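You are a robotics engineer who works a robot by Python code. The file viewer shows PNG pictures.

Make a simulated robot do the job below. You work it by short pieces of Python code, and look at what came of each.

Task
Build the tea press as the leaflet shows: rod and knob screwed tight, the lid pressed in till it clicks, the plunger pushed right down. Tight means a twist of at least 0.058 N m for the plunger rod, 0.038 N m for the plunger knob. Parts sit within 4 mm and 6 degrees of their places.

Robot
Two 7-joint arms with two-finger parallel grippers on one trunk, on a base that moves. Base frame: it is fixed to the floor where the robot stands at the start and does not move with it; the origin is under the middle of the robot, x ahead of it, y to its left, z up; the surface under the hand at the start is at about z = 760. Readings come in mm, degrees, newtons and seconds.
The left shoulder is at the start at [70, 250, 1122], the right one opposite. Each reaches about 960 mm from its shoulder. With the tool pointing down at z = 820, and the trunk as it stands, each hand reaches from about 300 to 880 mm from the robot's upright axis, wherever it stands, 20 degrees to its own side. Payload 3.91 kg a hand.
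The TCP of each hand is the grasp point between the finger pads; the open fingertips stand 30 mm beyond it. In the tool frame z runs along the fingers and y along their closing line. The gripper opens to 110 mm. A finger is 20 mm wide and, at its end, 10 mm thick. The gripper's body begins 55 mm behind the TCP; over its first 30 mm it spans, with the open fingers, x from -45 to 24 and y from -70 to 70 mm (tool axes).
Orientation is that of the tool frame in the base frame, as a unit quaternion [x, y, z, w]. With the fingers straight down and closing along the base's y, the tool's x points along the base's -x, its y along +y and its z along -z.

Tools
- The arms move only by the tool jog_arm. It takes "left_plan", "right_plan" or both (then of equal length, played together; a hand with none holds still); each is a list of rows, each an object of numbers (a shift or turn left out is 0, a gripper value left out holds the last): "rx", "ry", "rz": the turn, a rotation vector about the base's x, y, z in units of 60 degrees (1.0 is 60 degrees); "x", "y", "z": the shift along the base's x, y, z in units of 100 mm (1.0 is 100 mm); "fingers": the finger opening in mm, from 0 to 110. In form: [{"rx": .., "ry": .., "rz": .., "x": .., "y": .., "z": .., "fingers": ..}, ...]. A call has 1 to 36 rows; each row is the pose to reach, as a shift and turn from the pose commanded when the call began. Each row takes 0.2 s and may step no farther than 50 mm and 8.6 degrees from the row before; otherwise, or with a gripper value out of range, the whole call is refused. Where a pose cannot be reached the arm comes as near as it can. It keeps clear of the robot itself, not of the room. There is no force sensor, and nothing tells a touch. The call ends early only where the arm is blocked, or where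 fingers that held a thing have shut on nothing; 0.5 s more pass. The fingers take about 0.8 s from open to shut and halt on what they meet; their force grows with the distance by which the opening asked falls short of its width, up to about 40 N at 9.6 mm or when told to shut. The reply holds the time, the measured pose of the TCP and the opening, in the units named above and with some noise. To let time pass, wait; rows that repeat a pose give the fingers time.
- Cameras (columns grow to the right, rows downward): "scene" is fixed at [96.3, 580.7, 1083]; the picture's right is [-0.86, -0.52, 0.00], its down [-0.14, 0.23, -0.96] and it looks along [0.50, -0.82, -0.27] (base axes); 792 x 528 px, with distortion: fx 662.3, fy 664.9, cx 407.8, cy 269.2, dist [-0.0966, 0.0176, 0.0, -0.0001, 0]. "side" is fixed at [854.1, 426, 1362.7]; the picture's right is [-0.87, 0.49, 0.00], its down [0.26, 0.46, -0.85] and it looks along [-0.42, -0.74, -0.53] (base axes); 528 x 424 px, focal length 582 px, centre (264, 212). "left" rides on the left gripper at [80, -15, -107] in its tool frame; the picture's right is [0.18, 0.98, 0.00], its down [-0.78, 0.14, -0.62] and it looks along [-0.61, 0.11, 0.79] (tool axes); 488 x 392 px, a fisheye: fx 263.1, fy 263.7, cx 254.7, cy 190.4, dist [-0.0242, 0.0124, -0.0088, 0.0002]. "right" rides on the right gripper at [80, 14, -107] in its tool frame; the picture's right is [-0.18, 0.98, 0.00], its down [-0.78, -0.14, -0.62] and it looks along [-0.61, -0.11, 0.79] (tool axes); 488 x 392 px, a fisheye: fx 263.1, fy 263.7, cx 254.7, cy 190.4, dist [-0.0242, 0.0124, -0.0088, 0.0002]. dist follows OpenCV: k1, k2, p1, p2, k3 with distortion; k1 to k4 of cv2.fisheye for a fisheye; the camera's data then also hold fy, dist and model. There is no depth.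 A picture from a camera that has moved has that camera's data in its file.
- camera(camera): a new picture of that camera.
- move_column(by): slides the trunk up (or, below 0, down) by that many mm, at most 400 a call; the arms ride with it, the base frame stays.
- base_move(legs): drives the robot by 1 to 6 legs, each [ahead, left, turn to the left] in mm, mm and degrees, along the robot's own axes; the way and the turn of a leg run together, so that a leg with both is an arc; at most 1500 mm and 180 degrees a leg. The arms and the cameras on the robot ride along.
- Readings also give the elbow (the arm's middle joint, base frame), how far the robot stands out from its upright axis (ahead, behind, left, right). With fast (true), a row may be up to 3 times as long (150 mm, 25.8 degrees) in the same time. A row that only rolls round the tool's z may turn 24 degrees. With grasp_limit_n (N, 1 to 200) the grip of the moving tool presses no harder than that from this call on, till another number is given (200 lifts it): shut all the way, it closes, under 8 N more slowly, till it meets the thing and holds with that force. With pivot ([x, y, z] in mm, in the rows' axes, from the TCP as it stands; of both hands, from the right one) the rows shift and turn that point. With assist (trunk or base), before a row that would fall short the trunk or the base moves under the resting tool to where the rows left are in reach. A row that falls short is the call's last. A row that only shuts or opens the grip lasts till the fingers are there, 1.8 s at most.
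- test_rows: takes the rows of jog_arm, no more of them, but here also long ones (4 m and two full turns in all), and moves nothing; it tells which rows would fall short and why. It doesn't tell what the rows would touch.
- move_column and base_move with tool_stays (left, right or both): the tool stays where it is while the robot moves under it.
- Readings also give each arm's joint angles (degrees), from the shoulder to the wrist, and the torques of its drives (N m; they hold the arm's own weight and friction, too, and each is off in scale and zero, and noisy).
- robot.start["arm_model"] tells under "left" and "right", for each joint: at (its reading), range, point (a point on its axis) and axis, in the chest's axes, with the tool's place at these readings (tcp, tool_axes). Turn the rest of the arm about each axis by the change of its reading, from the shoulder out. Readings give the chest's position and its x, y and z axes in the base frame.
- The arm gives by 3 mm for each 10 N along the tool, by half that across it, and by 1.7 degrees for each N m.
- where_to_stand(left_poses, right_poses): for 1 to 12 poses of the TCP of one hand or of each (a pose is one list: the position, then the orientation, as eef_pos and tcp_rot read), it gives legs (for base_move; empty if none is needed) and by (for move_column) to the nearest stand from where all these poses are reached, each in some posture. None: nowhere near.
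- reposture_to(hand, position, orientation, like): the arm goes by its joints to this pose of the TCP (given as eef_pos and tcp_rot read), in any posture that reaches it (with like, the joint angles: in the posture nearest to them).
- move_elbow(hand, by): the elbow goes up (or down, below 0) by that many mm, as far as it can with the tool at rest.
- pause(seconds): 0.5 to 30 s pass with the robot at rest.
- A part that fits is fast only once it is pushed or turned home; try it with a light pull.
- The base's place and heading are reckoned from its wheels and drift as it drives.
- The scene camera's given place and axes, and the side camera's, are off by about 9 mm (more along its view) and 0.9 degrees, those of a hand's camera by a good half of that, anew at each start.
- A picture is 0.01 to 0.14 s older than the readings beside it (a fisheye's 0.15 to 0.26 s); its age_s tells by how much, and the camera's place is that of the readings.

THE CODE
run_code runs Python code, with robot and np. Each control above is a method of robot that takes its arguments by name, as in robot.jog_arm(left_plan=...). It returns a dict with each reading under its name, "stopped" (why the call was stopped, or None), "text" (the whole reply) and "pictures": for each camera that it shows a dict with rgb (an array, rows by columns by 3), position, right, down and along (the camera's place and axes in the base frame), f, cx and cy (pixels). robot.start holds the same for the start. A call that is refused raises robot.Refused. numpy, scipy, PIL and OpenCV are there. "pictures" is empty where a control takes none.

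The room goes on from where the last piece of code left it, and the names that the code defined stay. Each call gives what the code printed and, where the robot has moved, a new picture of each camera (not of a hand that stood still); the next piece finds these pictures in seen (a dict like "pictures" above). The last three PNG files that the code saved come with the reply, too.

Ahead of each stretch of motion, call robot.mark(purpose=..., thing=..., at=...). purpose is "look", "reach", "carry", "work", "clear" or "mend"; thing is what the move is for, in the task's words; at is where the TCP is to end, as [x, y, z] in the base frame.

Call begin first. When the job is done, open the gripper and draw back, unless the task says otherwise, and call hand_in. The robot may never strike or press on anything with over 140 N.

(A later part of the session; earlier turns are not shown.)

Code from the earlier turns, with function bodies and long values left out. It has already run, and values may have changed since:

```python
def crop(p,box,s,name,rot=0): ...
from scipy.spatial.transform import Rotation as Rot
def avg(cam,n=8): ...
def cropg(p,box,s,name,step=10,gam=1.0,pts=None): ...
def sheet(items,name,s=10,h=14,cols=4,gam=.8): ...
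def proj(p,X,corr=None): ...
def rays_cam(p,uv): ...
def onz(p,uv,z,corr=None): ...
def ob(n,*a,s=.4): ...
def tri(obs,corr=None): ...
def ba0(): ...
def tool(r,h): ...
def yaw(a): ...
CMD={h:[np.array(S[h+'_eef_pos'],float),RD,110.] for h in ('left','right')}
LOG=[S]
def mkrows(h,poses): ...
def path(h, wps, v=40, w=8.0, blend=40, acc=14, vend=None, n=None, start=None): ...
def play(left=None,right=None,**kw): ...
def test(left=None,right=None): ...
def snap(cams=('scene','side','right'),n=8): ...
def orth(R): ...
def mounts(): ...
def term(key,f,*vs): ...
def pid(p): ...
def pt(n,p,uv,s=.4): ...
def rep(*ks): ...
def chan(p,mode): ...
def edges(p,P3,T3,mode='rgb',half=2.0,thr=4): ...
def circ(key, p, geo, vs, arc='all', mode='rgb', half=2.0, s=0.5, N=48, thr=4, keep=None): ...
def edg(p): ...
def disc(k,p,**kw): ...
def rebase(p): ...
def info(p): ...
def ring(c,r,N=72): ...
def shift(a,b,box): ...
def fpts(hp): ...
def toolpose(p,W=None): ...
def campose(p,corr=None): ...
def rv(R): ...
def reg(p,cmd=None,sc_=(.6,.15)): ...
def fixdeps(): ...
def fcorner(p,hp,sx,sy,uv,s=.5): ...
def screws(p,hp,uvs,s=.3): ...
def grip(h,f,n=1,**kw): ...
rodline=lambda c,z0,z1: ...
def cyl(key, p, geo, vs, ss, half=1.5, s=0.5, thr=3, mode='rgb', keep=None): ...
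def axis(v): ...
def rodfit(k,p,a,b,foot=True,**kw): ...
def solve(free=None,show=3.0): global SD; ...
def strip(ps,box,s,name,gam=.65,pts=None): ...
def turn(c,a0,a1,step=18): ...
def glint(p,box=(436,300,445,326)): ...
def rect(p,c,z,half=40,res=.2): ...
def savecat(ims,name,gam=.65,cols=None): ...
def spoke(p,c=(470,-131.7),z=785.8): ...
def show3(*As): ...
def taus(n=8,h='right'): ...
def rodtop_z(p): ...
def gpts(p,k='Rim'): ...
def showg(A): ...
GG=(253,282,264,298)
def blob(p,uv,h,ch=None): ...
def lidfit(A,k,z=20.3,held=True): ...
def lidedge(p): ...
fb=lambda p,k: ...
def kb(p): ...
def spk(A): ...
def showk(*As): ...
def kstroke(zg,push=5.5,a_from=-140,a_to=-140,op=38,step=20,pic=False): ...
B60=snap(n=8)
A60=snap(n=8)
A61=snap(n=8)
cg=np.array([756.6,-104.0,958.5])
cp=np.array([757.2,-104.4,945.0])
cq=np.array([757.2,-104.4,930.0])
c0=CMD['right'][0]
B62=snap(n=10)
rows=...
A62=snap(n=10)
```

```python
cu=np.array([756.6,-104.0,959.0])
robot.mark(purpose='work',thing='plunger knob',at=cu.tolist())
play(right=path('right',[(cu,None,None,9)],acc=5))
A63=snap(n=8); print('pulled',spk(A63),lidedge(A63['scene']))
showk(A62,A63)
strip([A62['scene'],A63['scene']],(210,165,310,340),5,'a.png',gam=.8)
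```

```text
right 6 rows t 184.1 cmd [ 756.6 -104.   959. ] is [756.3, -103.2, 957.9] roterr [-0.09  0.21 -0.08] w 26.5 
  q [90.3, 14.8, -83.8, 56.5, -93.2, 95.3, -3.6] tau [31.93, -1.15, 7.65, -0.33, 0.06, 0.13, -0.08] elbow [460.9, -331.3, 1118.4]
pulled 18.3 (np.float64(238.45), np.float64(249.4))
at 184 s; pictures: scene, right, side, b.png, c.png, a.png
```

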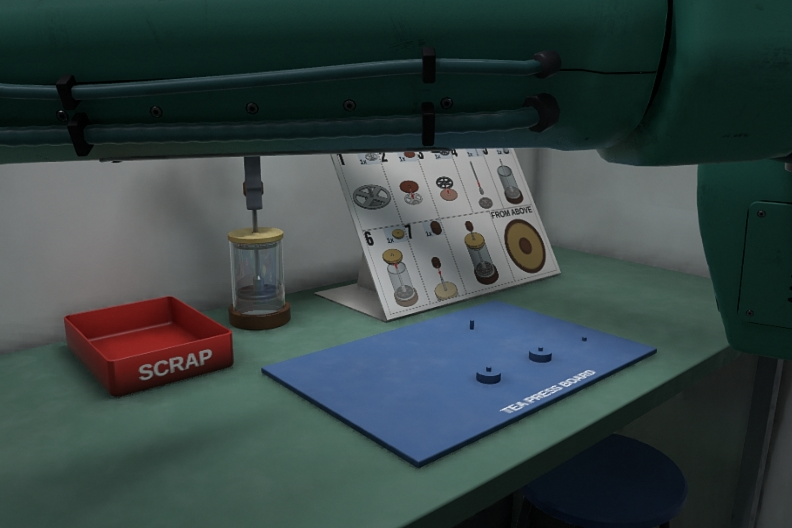

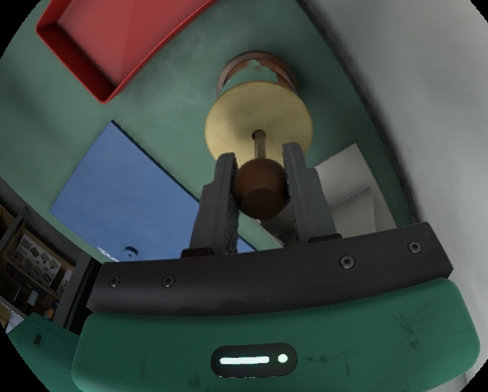

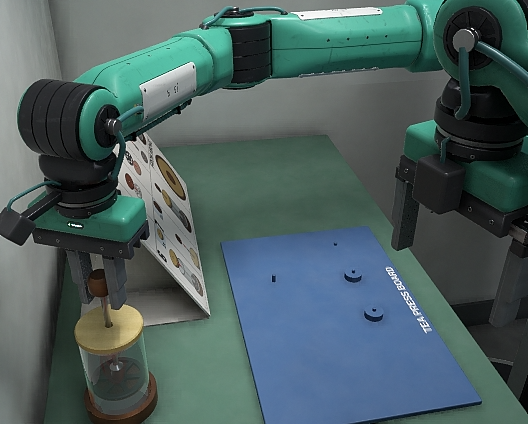

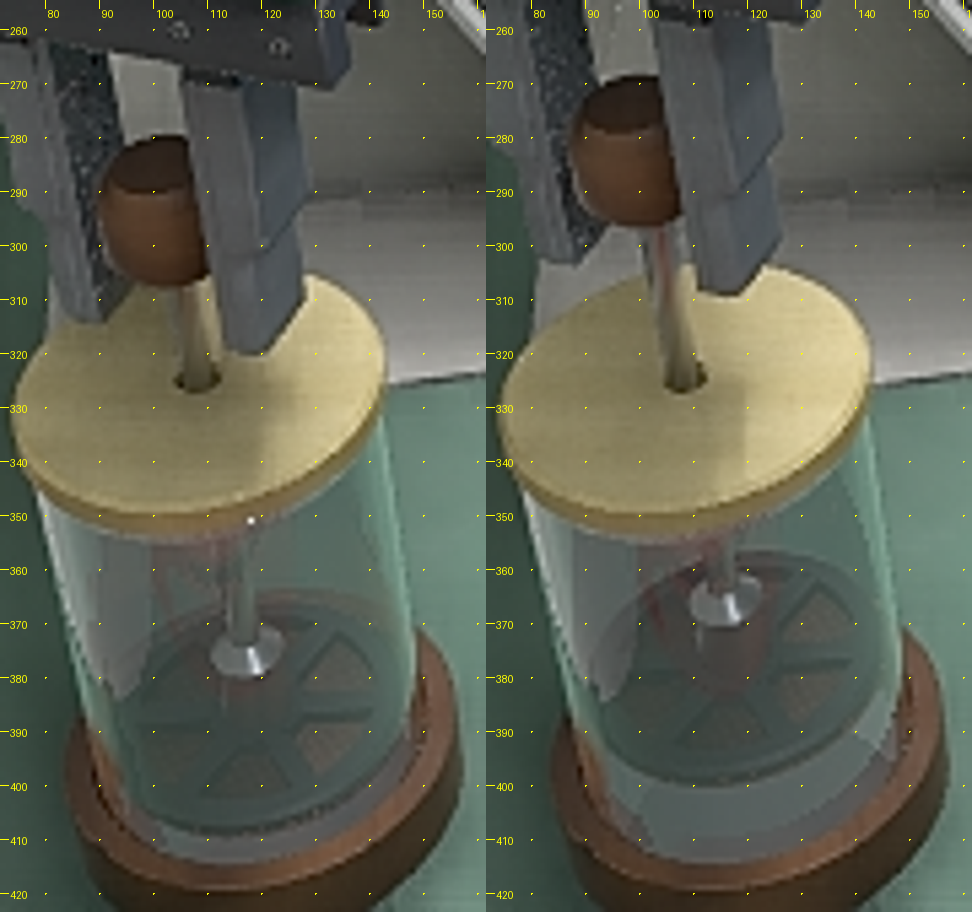

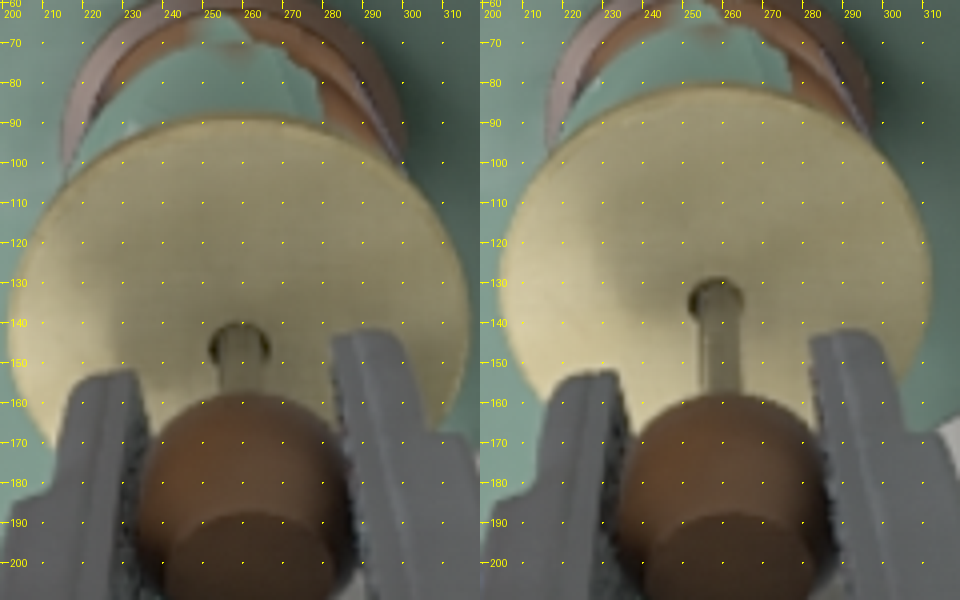

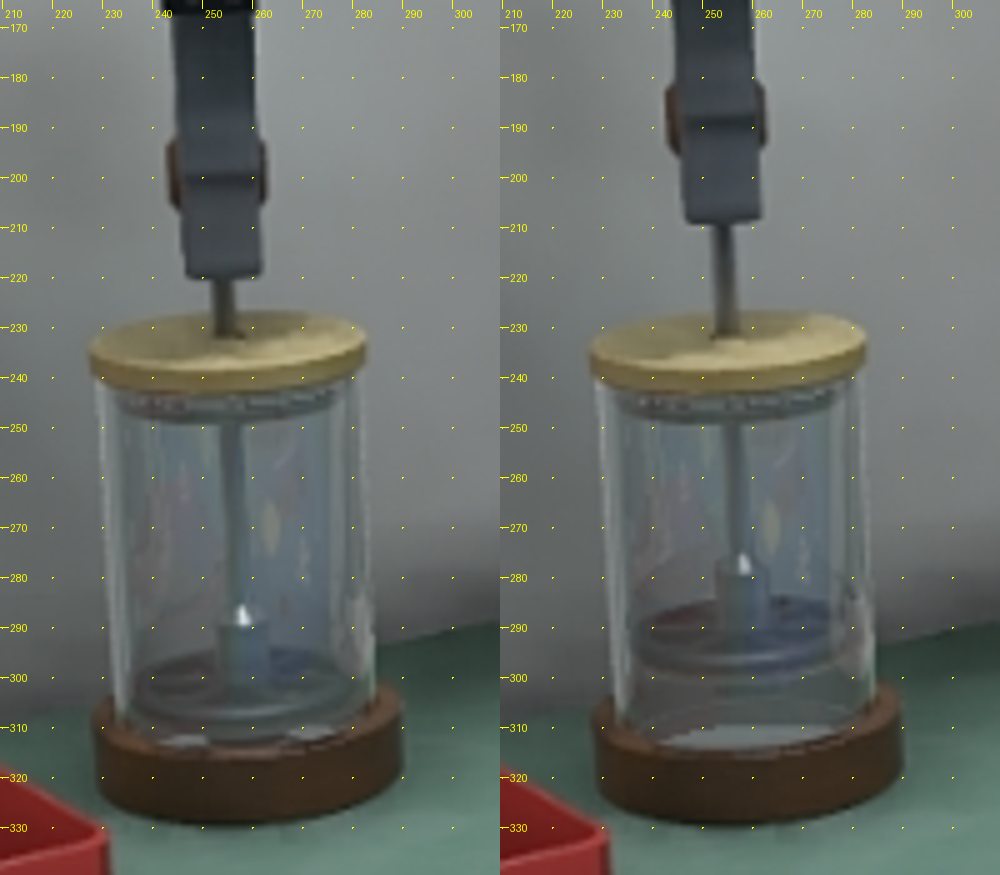

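```python
cd=np.array([756.6,-104.2,939.0])
robot.mark(purpose='work',thing='plunger',at=cd.tolist())
play(right=path('right',[(cd,None,None,7)],acc=4))
A64=snap(n=8); print('down',spk(A64),lidedge(A64['scene']),glint(A64['scene'],GG))
strip([A62['scene'],A64['scene']],(210,165,310,340),5,'a.png',gam=.8)
ce=np.array([620,-110,1050.])
rows_clear=[(cd,yaw(-135),50)]+path('right',[(cd+[0,0,85],None,None,25),(ce,None,None,35)],blend=30,start=[cd,yaw(-135),50])
test(right=rows_clear)
print(np.array([q[0] for q in rows_clear]).round(0))
```

```text
right 5 rows t 185.4 cmd [ 756.6 -104.2  939. ] is [753.7, -103.6, 940.9] roterr [-0.04  0.11  0.03] w 26.5 
  q [89.1, 14.9, -84.3, 56.6, -93.8, 94.0, -3.6] tau [25.82, -1.16, 5.8, -0.7, 0.16, -0.07, 0.04] elbow [460.5, -336.2, 1107.2]
down -27.6 (np.float64(238.45), np.float64(249.35)) [259.  287.7]
every row is in reach
[[ 757. -104.  939.]
 [ 757. -104.  945.]
 [ 757. -104.  963.]
 [ 757. -104.  986.]
 [ 754. -104. 1009.]
 [ 735. -105. 1028.]
 [ 703. -106. 1034.]
 [ 672. -108. 1040.]
 [ 643. -109. 1046.]
 [ 626. -110. 1049.]
 [ 620. -110. 1050.]]
at 185 s; pictures: scene, right, side, a.png
```

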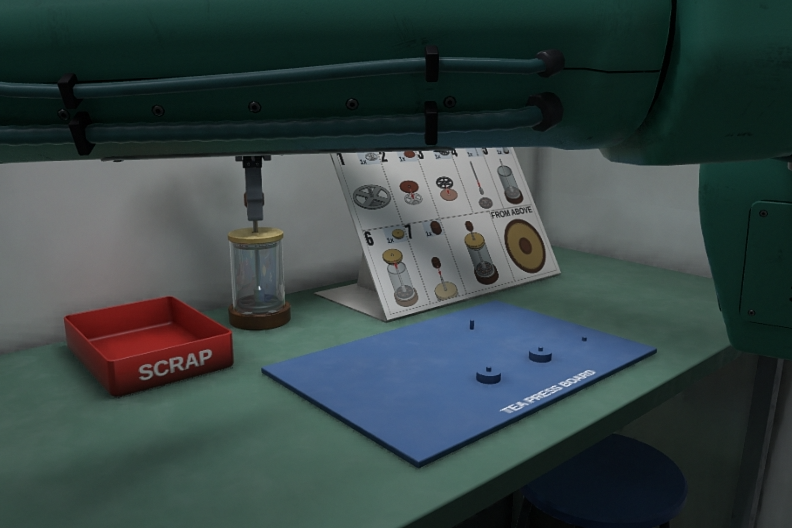

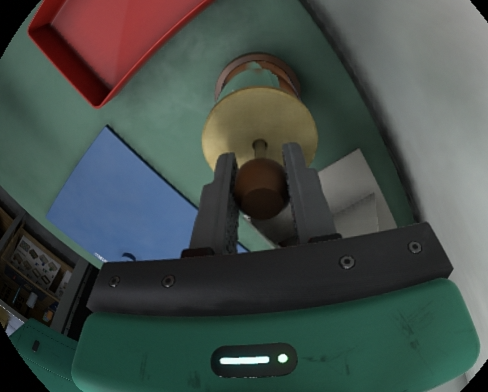

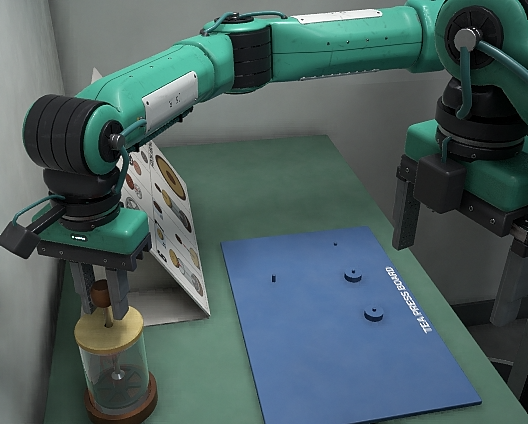

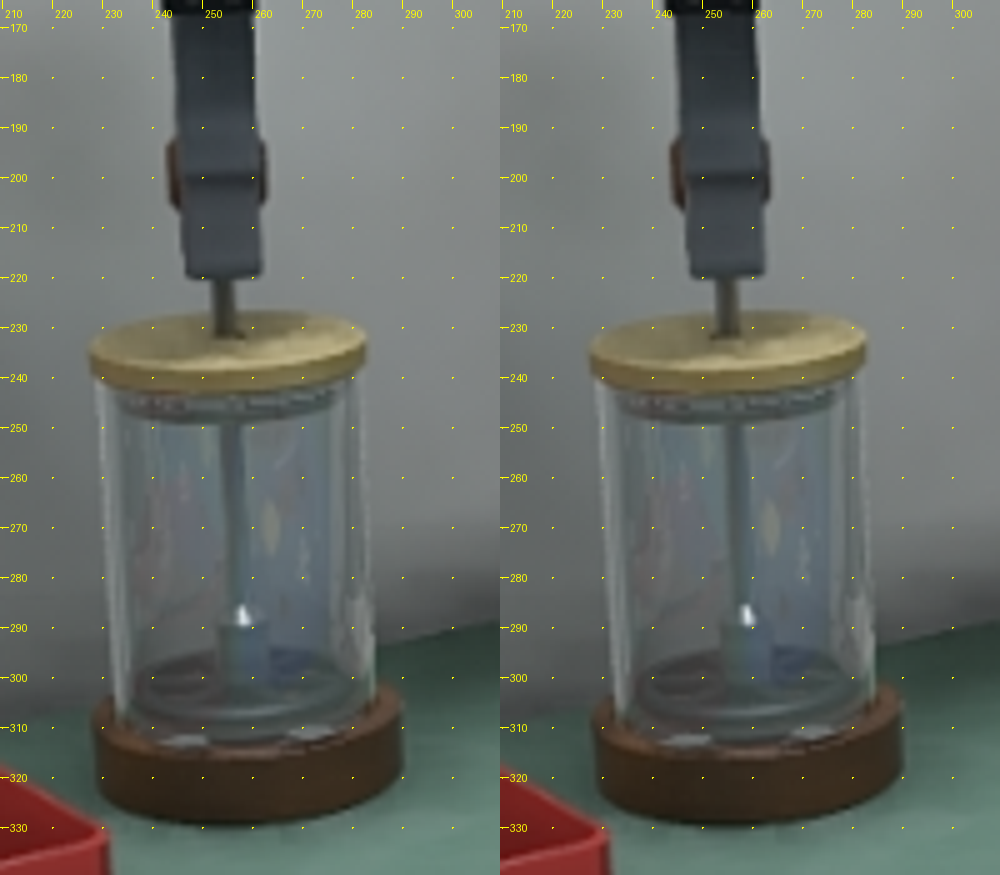

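```python
robot.mark(purpose='clear',thing='plunger knob',at=ce.tolist())
play(right=rows_clear)
A65=snap(n=10); print('final',kb(A65['scene']),spk(A65),lidedge(A65['scene']),glint(A65['scene'],GG))
strip([A65['scene']],(205,140,580,345),4,'a.png',gam=.8)
strip([A65['side']],(60,255,180,424),6,'b.png',gam=.8)
from PIL import Image
Image.fromarray(np.vstack([robot.start['pictures']['scene']['rgb'],A65['scene']['rgb']]).astype(np.uint8)).save('c.png')
```

```text
right 11 rows t 188.8 cmd [ 620. -110. 1050.] is [618.7, -108.8, 1047.3] roterr [-0.04  0.11  0.03] w 50.4 
  q [97.3, 28.0, -81.7, 89.4, -83.6, 101.7, 17.4] tau [25.46, -1.92, 8.76, -2.15, 0.03, -0.1, -0.07] elbow [429.1, -419.9, 1164.6]
final 208.44 -26.3 (np.float64(238.3), np.float64(249.4)) [259.   287.53]
at 189 s; pictures: scene, right, side, a.png, b.png, c.png
```

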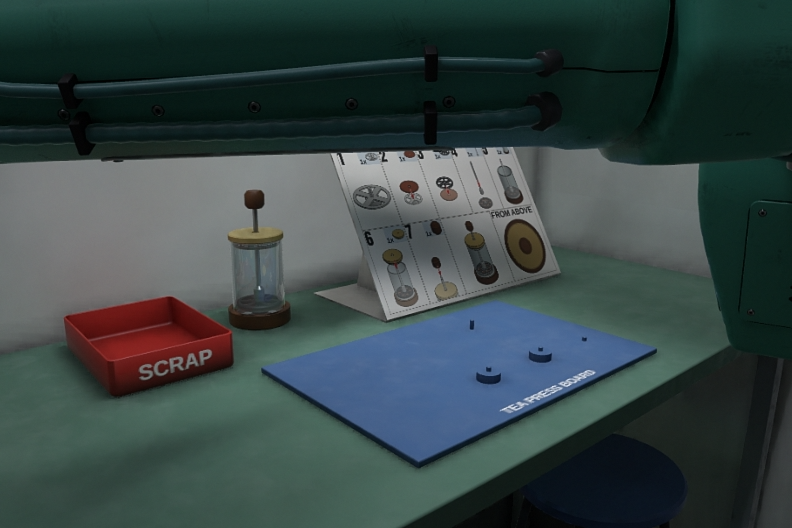

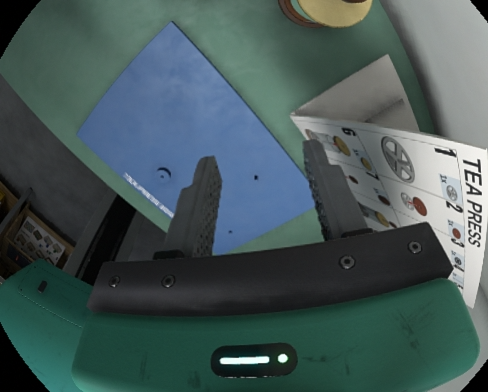

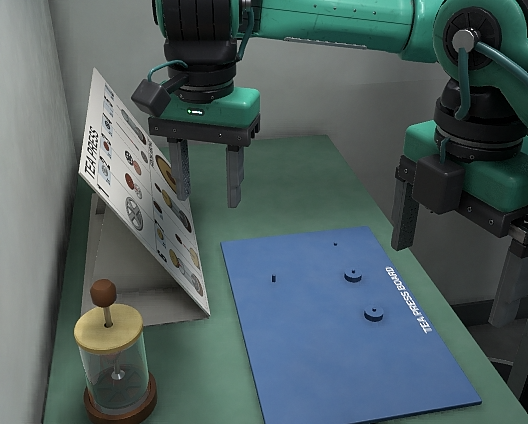

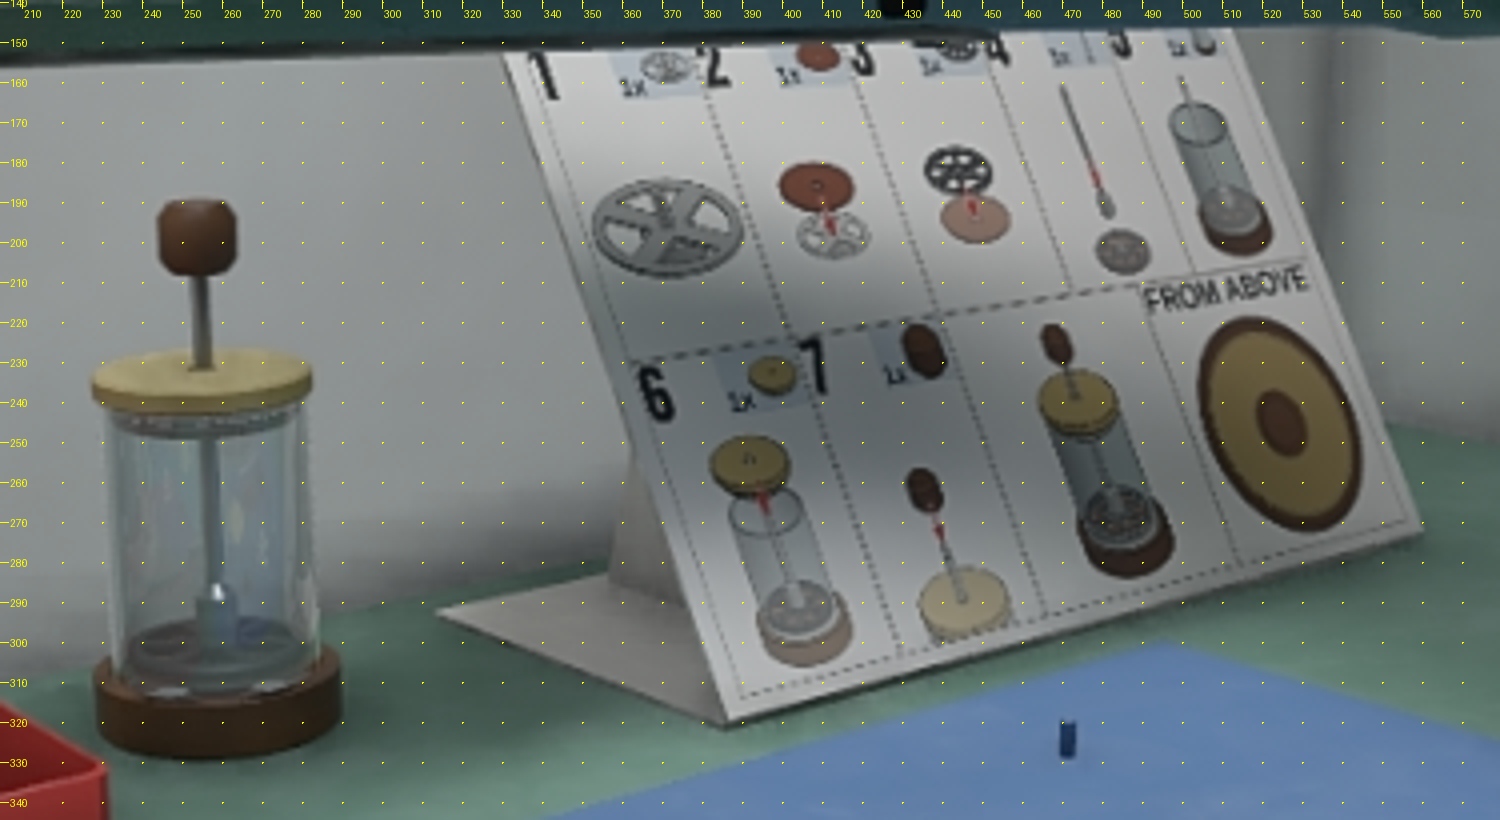

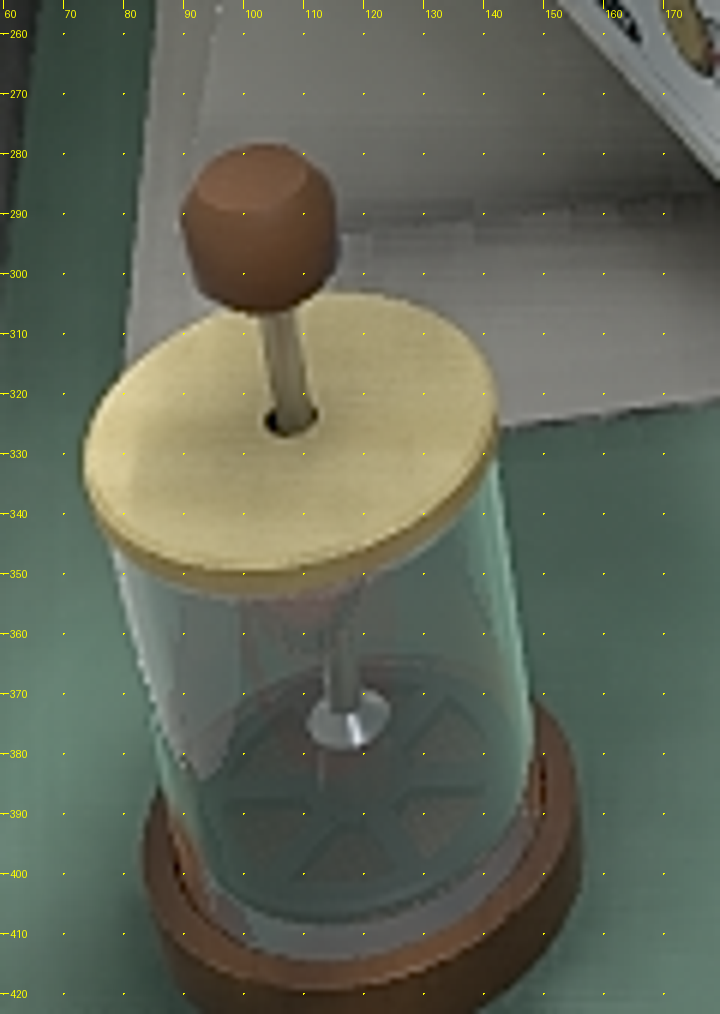

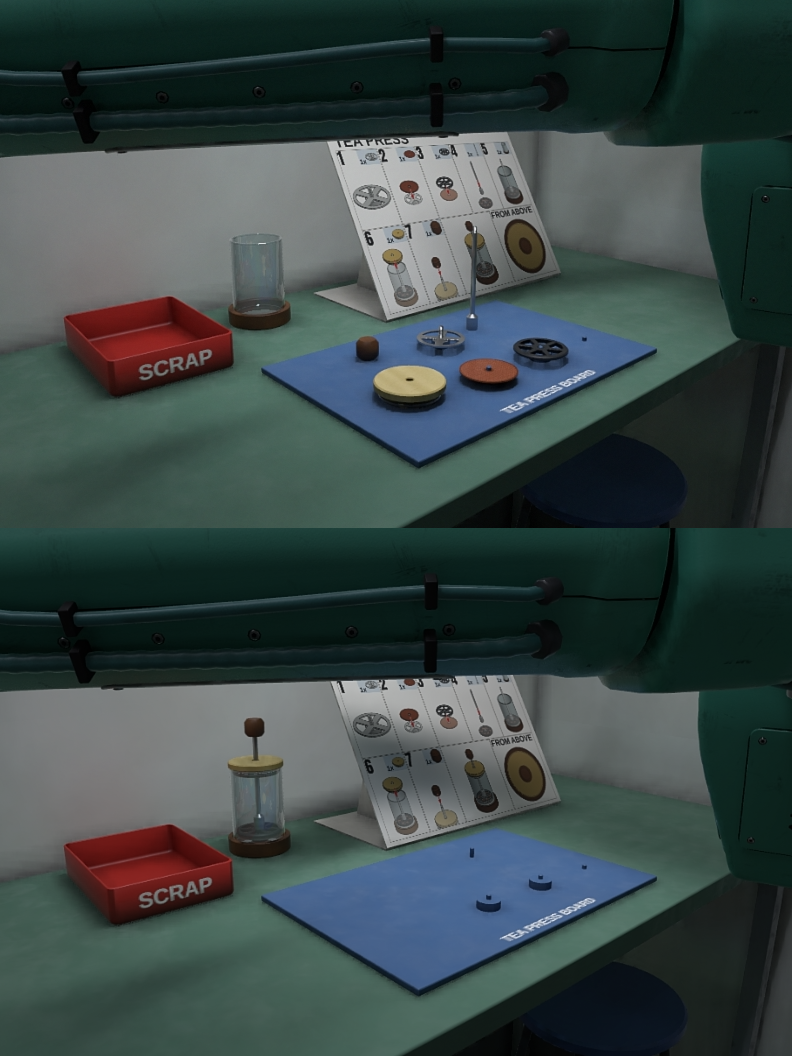

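Request:
hand_in()

```text
Handed in.
```

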